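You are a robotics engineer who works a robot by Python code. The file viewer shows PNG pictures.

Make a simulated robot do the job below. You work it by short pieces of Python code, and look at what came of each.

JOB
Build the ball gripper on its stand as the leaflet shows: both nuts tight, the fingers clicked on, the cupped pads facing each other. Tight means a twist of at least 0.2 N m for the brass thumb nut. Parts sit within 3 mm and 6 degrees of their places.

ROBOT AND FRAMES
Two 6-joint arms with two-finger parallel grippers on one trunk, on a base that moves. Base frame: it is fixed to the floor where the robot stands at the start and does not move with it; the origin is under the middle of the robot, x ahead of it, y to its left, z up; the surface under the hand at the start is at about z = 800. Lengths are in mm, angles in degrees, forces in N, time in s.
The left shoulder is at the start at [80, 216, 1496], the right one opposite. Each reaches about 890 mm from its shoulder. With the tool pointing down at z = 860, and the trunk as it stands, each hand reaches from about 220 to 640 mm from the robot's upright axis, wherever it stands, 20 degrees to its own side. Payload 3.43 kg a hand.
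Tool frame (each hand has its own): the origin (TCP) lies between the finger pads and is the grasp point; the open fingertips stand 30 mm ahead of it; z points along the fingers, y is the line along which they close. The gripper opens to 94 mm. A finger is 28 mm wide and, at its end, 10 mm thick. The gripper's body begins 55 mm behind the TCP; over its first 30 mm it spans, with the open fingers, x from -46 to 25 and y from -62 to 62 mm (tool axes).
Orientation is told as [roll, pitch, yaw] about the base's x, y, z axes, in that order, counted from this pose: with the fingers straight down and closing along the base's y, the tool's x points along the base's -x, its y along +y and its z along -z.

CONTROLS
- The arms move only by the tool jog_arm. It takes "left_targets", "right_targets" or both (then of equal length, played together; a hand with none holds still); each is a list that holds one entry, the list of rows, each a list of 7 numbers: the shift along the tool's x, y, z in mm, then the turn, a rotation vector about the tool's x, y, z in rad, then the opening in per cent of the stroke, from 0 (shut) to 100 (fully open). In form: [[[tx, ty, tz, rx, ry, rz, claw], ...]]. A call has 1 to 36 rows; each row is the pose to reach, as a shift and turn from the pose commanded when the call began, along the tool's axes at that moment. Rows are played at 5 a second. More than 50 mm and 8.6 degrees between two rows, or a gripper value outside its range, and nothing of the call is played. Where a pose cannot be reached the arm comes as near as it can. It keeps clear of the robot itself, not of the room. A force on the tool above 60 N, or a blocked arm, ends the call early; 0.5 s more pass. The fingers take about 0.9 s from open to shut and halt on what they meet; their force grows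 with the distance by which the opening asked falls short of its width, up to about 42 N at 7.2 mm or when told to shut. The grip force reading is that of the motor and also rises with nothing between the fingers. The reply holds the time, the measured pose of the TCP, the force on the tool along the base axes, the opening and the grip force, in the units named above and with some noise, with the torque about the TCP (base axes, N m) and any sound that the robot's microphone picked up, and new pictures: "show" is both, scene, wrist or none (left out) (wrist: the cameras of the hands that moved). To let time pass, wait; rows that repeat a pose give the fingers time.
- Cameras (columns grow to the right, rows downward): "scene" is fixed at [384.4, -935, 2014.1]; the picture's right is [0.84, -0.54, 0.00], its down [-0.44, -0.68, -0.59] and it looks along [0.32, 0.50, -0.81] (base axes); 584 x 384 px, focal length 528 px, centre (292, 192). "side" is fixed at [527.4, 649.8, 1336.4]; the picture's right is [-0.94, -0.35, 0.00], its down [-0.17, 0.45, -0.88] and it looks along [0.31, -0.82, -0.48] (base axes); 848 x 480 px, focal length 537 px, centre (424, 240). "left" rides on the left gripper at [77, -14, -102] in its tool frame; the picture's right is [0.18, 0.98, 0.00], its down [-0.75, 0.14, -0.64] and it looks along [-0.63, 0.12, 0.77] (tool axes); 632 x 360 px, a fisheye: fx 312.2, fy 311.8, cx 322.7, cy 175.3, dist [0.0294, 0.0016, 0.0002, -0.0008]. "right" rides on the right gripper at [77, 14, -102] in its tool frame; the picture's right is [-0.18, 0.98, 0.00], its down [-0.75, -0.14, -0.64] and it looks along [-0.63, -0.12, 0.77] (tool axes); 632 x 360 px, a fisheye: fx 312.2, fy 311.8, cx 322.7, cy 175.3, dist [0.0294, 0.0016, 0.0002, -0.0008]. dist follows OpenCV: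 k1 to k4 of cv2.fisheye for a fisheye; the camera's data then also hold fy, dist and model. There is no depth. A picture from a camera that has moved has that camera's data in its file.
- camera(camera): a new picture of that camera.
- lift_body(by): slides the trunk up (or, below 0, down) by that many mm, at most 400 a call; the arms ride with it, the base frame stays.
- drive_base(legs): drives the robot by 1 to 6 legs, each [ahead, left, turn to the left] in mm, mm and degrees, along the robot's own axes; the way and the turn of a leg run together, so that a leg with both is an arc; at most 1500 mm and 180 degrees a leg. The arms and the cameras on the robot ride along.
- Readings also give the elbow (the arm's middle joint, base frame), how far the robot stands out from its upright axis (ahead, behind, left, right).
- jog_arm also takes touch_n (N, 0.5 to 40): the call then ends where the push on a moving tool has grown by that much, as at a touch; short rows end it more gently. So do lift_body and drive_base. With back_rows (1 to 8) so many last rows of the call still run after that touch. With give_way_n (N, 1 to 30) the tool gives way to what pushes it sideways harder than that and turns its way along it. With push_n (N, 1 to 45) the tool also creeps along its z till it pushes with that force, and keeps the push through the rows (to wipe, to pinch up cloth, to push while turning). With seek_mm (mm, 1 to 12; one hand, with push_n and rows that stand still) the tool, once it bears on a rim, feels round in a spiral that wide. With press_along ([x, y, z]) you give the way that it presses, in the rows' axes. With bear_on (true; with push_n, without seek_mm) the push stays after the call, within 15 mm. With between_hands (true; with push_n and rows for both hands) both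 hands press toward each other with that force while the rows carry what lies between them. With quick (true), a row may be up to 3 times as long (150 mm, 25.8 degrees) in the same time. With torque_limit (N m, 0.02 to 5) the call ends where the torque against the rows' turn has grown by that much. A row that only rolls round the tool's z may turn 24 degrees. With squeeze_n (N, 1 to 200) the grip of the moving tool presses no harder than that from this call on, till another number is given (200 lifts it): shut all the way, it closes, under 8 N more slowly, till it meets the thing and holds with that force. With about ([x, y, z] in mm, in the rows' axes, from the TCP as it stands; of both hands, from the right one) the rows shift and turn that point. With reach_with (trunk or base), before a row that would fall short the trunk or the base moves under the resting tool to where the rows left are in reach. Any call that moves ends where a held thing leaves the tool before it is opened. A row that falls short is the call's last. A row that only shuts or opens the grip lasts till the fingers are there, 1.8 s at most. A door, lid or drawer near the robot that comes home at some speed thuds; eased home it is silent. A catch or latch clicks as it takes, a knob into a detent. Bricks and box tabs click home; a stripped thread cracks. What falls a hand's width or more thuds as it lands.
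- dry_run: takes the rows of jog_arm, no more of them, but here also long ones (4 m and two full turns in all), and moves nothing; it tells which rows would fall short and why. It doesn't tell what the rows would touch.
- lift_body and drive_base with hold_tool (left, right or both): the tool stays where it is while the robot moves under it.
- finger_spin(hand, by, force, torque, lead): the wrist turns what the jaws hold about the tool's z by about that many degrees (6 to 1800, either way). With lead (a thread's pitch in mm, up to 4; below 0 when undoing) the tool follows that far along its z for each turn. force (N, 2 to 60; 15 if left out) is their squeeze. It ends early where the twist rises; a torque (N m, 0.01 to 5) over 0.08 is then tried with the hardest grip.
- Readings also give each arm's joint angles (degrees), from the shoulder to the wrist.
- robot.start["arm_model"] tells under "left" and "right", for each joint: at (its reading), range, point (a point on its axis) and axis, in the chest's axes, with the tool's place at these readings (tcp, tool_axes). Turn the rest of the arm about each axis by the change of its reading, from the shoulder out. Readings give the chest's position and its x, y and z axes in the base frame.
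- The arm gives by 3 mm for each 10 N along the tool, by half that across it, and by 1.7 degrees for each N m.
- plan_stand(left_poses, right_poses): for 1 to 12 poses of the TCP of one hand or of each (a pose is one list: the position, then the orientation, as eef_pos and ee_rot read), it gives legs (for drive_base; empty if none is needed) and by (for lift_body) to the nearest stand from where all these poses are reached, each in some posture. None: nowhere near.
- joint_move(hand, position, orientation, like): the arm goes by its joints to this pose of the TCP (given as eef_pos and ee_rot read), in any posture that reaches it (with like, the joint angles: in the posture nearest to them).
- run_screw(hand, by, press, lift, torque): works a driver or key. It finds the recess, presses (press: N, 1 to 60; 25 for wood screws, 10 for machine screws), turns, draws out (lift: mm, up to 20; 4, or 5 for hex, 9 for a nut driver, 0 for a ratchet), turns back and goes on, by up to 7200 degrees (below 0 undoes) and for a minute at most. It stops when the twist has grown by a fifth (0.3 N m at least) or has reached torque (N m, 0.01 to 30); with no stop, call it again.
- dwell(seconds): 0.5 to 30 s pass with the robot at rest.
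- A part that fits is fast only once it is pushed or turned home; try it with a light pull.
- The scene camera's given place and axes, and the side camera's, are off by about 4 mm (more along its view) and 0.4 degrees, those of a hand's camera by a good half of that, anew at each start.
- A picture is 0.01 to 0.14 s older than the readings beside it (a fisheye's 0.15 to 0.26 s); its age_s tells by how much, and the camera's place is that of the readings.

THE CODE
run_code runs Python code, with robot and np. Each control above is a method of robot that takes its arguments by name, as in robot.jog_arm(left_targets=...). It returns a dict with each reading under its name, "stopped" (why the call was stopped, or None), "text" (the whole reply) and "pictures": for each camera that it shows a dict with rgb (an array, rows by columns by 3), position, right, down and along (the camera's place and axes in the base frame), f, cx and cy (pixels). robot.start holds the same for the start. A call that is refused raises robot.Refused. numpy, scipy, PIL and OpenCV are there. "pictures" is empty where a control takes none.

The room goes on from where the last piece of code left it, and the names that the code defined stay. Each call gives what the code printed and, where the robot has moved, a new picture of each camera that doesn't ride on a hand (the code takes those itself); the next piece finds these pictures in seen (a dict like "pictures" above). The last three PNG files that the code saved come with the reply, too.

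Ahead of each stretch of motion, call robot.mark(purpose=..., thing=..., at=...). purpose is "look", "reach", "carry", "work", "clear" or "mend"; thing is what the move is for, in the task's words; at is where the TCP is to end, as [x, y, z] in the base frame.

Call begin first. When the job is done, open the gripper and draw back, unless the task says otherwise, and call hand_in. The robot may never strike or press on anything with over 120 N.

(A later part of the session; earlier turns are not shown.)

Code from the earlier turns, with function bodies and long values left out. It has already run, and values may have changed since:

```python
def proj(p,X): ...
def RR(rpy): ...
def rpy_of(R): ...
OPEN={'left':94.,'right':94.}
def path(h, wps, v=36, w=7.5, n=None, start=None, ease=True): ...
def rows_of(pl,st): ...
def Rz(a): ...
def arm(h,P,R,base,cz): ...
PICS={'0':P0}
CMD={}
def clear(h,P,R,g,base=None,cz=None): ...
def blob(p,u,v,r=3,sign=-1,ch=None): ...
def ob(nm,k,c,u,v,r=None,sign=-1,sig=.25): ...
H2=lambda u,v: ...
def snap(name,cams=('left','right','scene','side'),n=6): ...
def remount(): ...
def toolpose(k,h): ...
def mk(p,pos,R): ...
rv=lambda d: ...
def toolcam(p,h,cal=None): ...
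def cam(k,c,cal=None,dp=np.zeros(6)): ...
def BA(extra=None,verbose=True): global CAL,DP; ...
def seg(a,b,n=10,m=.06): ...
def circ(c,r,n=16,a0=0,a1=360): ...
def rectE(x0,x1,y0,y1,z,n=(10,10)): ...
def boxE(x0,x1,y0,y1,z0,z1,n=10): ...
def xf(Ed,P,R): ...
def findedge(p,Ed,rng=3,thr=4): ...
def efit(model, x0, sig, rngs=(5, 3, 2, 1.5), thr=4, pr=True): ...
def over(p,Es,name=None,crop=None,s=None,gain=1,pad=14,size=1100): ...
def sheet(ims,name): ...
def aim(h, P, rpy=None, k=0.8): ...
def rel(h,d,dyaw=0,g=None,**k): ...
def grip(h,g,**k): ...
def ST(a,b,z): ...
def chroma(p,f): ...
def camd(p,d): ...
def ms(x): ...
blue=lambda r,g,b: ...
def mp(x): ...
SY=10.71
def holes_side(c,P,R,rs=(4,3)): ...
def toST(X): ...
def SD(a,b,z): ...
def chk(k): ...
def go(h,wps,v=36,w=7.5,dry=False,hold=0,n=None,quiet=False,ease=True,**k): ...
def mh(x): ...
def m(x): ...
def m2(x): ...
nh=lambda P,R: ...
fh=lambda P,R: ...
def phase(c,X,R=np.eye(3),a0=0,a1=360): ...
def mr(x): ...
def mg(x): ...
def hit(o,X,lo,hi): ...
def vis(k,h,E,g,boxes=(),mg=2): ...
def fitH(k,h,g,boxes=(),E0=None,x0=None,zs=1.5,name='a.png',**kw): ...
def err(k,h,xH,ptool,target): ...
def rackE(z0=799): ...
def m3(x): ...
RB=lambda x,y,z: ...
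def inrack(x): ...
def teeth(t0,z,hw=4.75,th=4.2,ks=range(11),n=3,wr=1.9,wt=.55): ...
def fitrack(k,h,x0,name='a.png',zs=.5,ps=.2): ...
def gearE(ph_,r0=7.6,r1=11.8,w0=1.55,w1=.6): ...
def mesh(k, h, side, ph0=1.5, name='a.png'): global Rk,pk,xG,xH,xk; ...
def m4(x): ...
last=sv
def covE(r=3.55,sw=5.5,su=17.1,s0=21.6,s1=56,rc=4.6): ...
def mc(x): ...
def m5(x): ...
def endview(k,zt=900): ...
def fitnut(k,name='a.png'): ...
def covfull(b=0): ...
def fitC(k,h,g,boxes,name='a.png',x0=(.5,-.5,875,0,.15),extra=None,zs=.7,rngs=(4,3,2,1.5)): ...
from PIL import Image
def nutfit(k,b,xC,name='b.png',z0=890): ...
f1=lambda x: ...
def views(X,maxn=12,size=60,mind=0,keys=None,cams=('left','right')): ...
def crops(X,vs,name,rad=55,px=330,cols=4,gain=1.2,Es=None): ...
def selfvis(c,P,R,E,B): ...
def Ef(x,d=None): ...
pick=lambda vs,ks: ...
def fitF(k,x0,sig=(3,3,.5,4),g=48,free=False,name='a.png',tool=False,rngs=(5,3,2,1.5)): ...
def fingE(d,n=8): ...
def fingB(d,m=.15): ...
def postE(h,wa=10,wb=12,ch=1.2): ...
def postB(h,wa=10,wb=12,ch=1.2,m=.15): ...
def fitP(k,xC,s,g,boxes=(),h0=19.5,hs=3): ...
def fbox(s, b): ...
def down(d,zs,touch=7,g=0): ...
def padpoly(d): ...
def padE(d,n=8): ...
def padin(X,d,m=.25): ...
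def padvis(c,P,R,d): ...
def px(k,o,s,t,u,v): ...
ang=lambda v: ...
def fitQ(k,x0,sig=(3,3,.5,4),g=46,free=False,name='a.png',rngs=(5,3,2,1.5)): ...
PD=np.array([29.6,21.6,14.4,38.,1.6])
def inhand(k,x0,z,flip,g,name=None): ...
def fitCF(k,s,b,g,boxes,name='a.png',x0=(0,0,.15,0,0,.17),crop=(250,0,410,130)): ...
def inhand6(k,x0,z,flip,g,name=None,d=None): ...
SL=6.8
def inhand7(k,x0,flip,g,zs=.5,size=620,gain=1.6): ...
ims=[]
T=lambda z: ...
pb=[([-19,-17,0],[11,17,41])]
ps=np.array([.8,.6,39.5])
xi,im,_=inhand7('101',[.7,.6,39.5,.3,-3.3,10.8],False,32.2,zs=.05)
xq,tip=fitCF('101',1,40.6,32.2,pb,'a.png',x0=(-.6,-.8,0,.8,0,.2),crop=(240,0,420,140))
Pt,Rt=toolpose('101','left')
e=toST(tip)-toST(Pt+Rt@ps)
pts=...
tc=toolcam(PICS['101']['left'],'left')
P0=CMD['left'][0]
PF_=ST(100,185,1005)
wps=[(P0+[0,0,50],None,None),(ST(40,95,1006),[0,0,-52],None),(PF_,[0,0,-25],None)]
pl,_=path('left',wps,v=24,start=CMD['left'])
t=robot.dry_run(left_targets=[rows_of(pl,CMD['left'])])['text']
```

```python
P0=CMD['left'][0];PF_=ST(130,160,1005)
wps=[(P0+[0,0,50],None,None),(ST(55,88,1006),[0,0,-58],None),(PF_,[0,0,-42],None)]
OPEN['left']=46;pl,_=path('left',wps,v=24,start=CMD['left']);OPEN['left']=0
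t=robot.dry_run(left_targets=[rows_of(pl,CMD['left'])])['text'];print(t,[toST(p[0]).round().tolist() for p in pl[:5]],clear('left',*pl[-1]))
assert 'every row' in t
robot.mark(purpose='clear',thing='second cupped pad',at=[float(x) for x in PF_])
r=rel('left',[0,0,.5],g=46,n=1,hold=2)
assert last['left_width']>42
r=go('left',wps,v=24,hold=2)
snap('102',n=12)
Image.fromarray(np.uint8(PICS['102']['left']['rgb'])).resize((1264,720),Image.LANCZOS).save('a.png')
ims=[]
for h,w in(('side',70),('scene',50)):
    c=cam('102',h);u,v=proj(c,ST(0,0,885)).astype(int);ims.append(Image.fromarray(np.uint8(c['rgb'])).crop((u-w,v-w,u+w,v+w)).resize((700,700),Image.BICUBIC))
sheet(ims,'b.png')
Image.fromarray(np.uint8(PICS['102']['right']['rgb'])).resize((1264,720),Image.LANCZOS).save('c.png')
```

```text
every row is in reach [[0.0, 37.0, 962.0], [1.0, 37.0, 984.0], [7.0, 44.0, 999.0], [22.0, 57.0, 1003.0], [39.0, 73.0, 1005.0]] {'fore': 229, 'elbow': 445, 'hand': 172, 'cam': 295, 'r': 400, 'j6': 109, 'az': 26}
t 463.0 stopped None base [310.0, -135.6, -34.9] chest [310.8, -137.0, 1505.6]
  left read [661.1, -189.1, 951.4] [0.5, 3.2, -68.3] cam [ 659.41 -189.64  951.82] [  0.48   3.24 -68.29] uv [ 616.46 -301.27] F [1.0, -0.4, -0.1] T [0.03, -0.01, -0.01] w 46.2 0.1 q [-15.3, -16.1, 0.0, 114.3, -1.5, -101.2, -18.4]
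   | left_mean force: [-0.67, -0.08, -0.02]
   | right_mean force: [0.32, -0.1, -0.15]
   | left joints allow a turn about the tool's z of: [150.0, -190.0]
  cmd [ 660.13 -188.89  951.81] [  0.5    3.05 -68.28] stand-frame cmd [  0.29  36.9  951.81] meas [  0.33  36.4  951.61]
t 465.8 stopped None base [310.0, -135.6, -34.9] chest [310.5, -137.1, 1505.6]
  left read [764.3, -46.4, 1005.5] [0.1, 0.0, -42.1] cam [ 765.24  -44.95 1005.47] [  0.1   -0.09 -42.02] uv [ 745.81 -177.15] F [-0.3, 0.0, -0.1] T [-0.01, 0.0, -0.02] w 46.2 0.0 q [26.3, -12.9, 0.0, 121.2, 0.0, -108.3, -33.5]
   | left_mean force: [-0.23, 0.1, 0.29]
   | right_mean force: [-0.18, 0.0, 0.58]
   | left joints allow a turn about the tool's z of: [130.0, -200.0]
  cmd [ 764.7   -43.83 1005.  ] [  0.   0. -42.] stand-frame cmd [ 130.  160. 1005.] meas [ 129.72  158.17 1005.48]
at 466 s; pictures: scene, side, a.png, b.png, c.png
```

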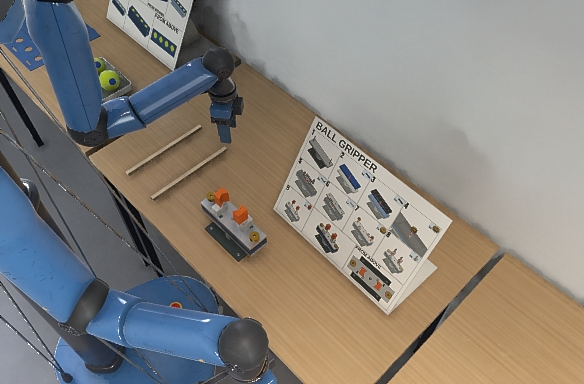

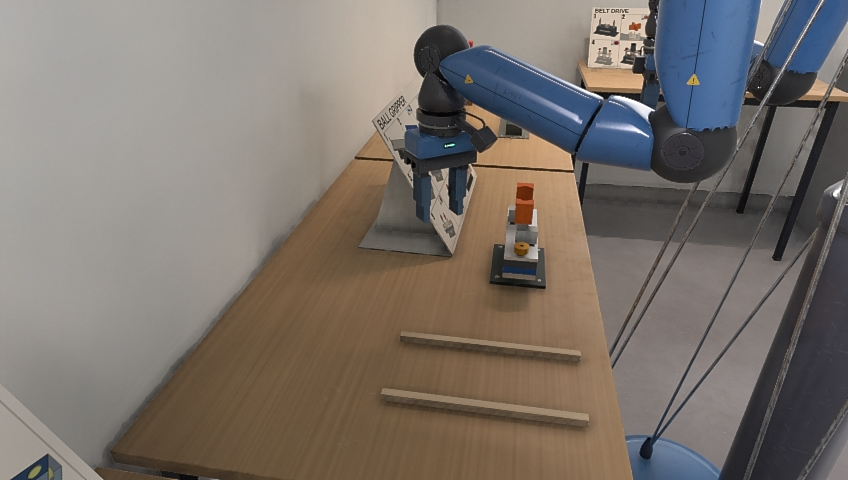

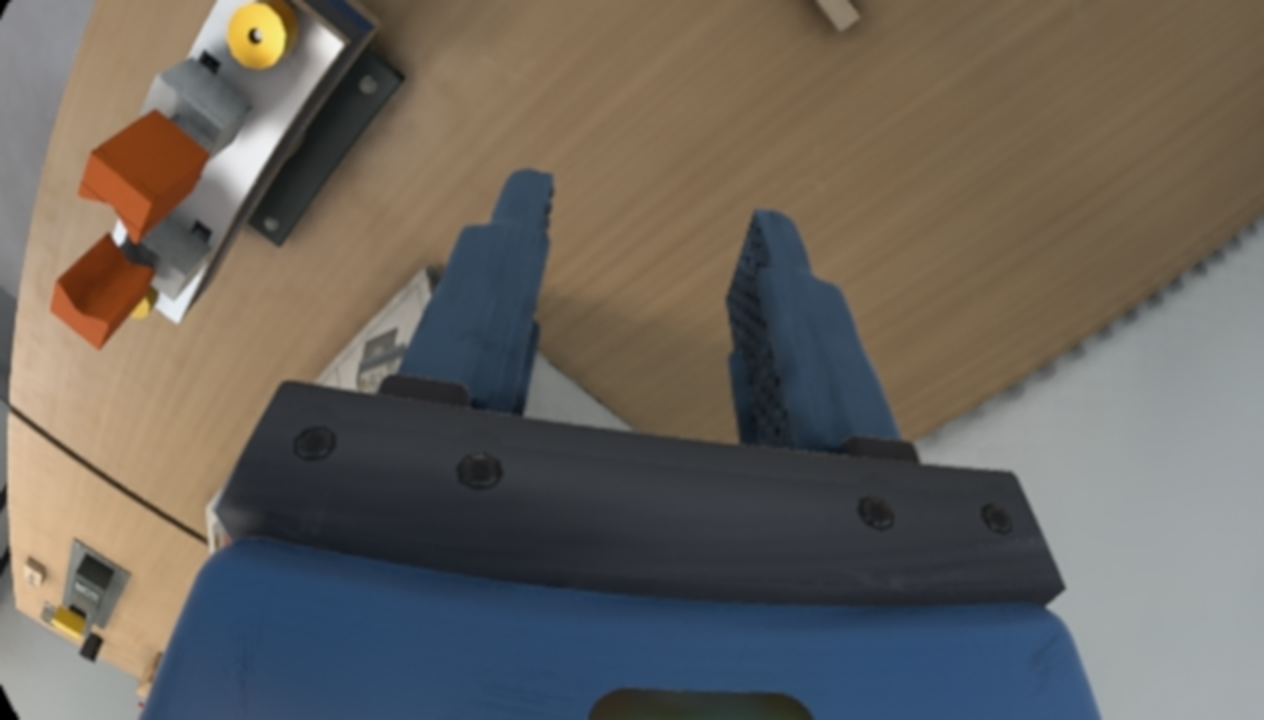

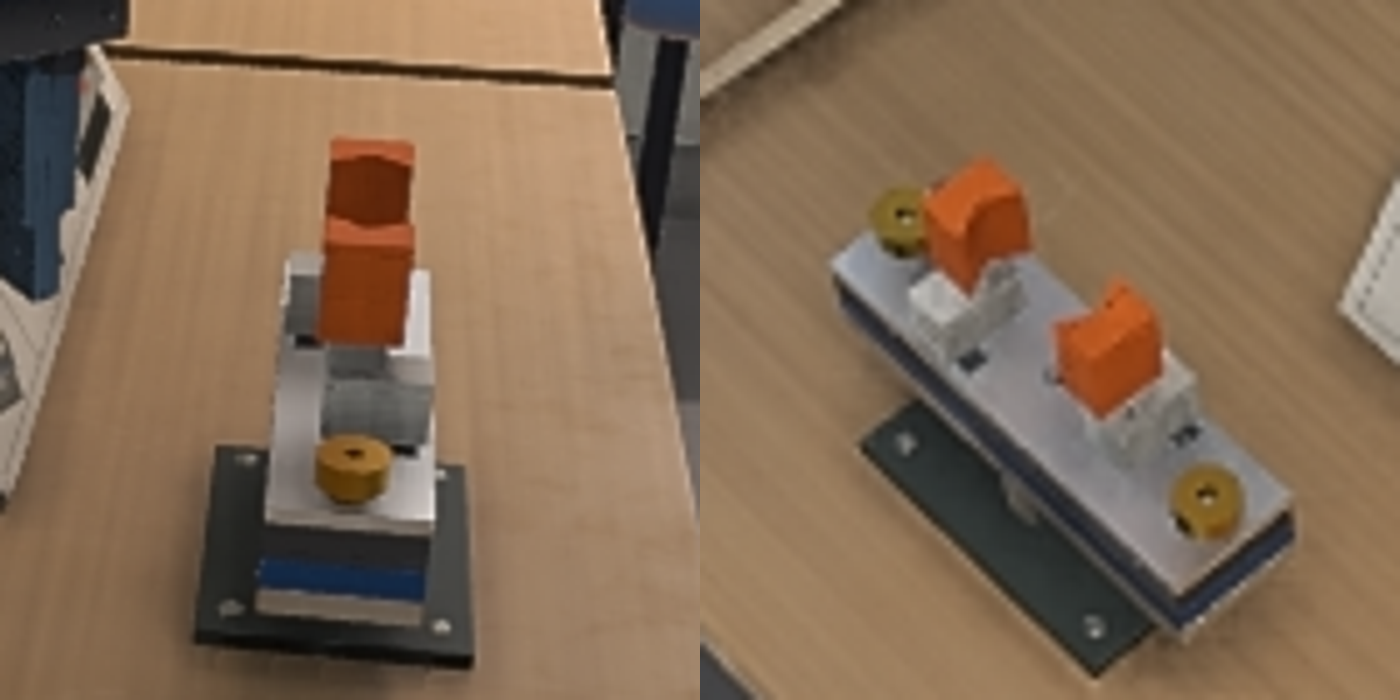

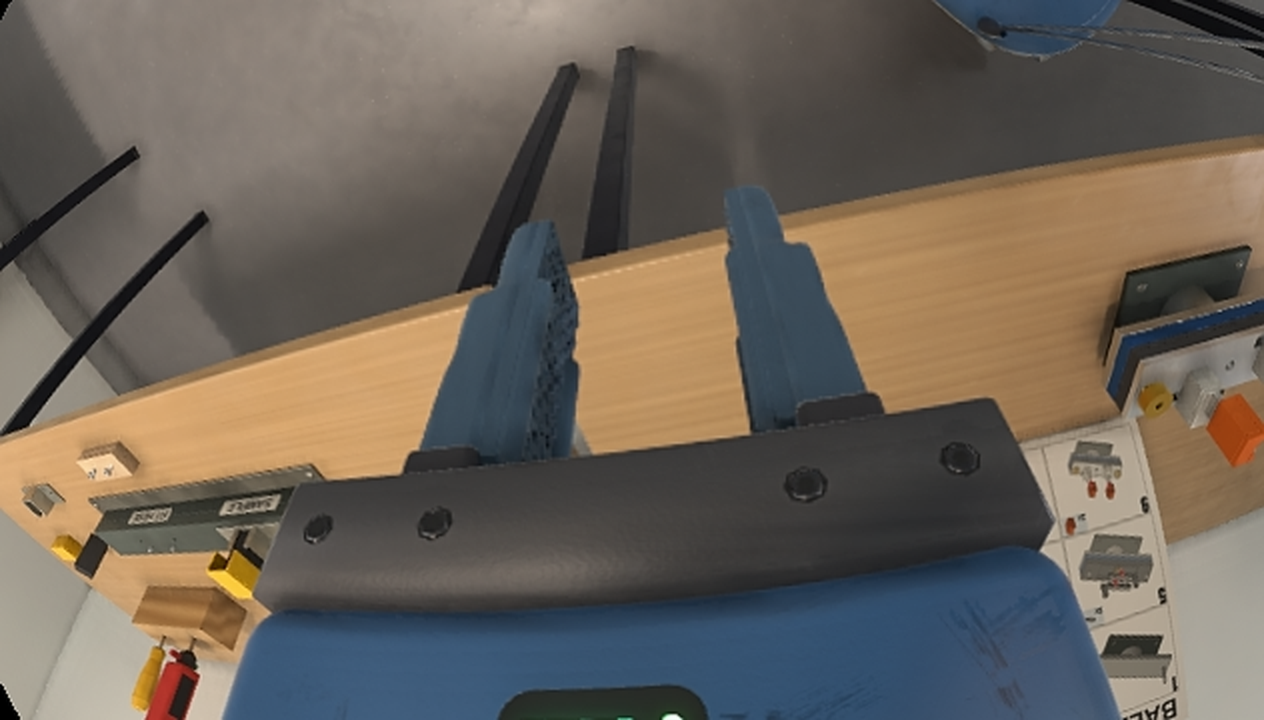

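```python
SB=fbox(1,40)+fbox(-1,-40)+[([-13.5,s*85-13.5,875.5],[13.5,s*85+13.5,890]) for s in(1,-1)]
PBX={1:([-16,24.5,912],[16,48,951.5]),-1:([-16,-48,912],[16,-24.5,951.5])}
Cs=[cam('102',h) for h in('left','side','scene')]
C0=covfull(.15);N0=lambda s,z:np.vstack([circ([0,s*85,z],12.6,24),circ([0,s*85,z],3.05,10)])
def padpose(s,p): R=Rz(-90*s+p[3]);return np.array(p[:3])-R@[SL,0,0],R
x0=np.r_[0,40,37.2,0, 0,-40,37.2,0, 15.5,15.5, np.zeros(9)]
def parts(x): return [C0,N0(1,x[8]),N0(-1,x[9]),xf(padE(PD),*padpose(1,x[:4])),xf(padE(PD),*padpose(-1,x[4:8]))]
oks=[]
for c in Cs:
    o=toST(c['position']);ok=[]
    for i,E in enumerate(parts(x0)):
        m=np.ones(len(E),bool)
        for lo,hi in (SB+list(PBX.values()) if i<3 else [PBX[-1 if i==3 else 1]]): m&=~hit(o,E[:,:3]+[0,0,875],lo,hi)
        if i>=3:
            P,R=padpose(1 if i==3 else -1,x0[4*(i-3):4*(i-2)]);m&=padvis(c,ST(*(P+[0,0,875])),Rz(SY)@R,PD)
        ok.append(m)
    oks.append(np.concatenate(ok))
f=lambda x:[(c,xf(np.vstack(parts(x))[ok],ST(*(x[10+3*i:13+3*i]+[0,0,875])),Rz(SY+.1))) for i,(c,ok) in enumerate(zip(Cs,oks))]
x=efit(f,x0,np.r_[[3]*10,[1]*9],thr=3,rngs=(3,2,1.5,1.2),pr=False)
print('left pad a,b,z,yaw',x[:4],'right pad',x[4:8],'nut tops',x[8:10],'view offsets',x[10:])
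sheet([over(c,[E[:1],E],None,size=560) for c,E in f(x)],'a.png')
print([k for k in PICS if 'scene' in PICS[k]][:3])
sheet([Image.fromarray(np.uint8(PICS[k]['scene']['rgb'])) for k in('0','102')],'b.png')
```

```text
left pad a,b,z,yaw [ 0.72 40.34 37.78 -0.13] right pad [  0.51 -39.19  37.5   -1.15] nut tops [15.78 15.48] view offsets [ 0.22 -0.92  2.54 -0.13 -1.65 -0.77 -3.19 -4.65  6.44]
['0', '1', '2']
at 466 s; pictures: a.png, b.png
```

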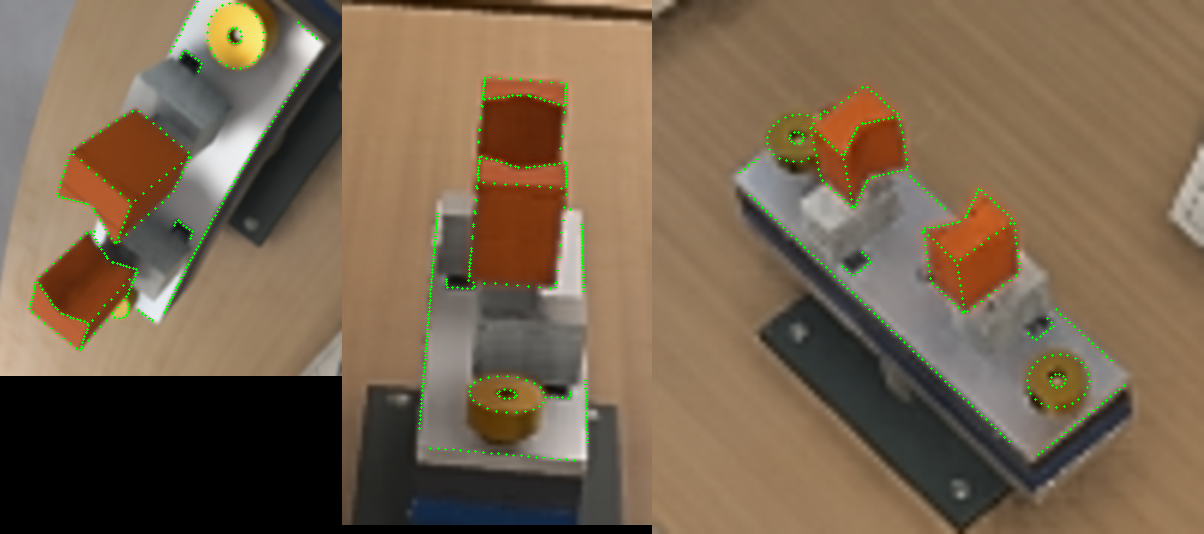

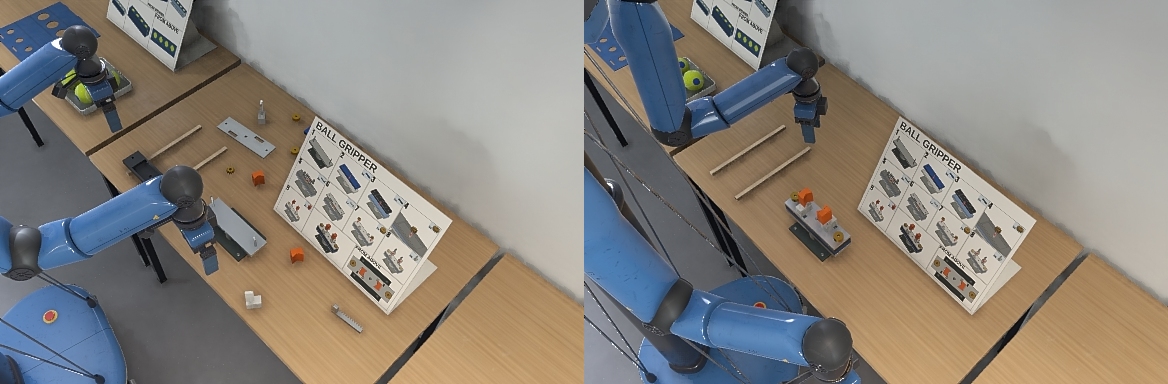

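Request:
hand_in()

```text
Handed in.
```

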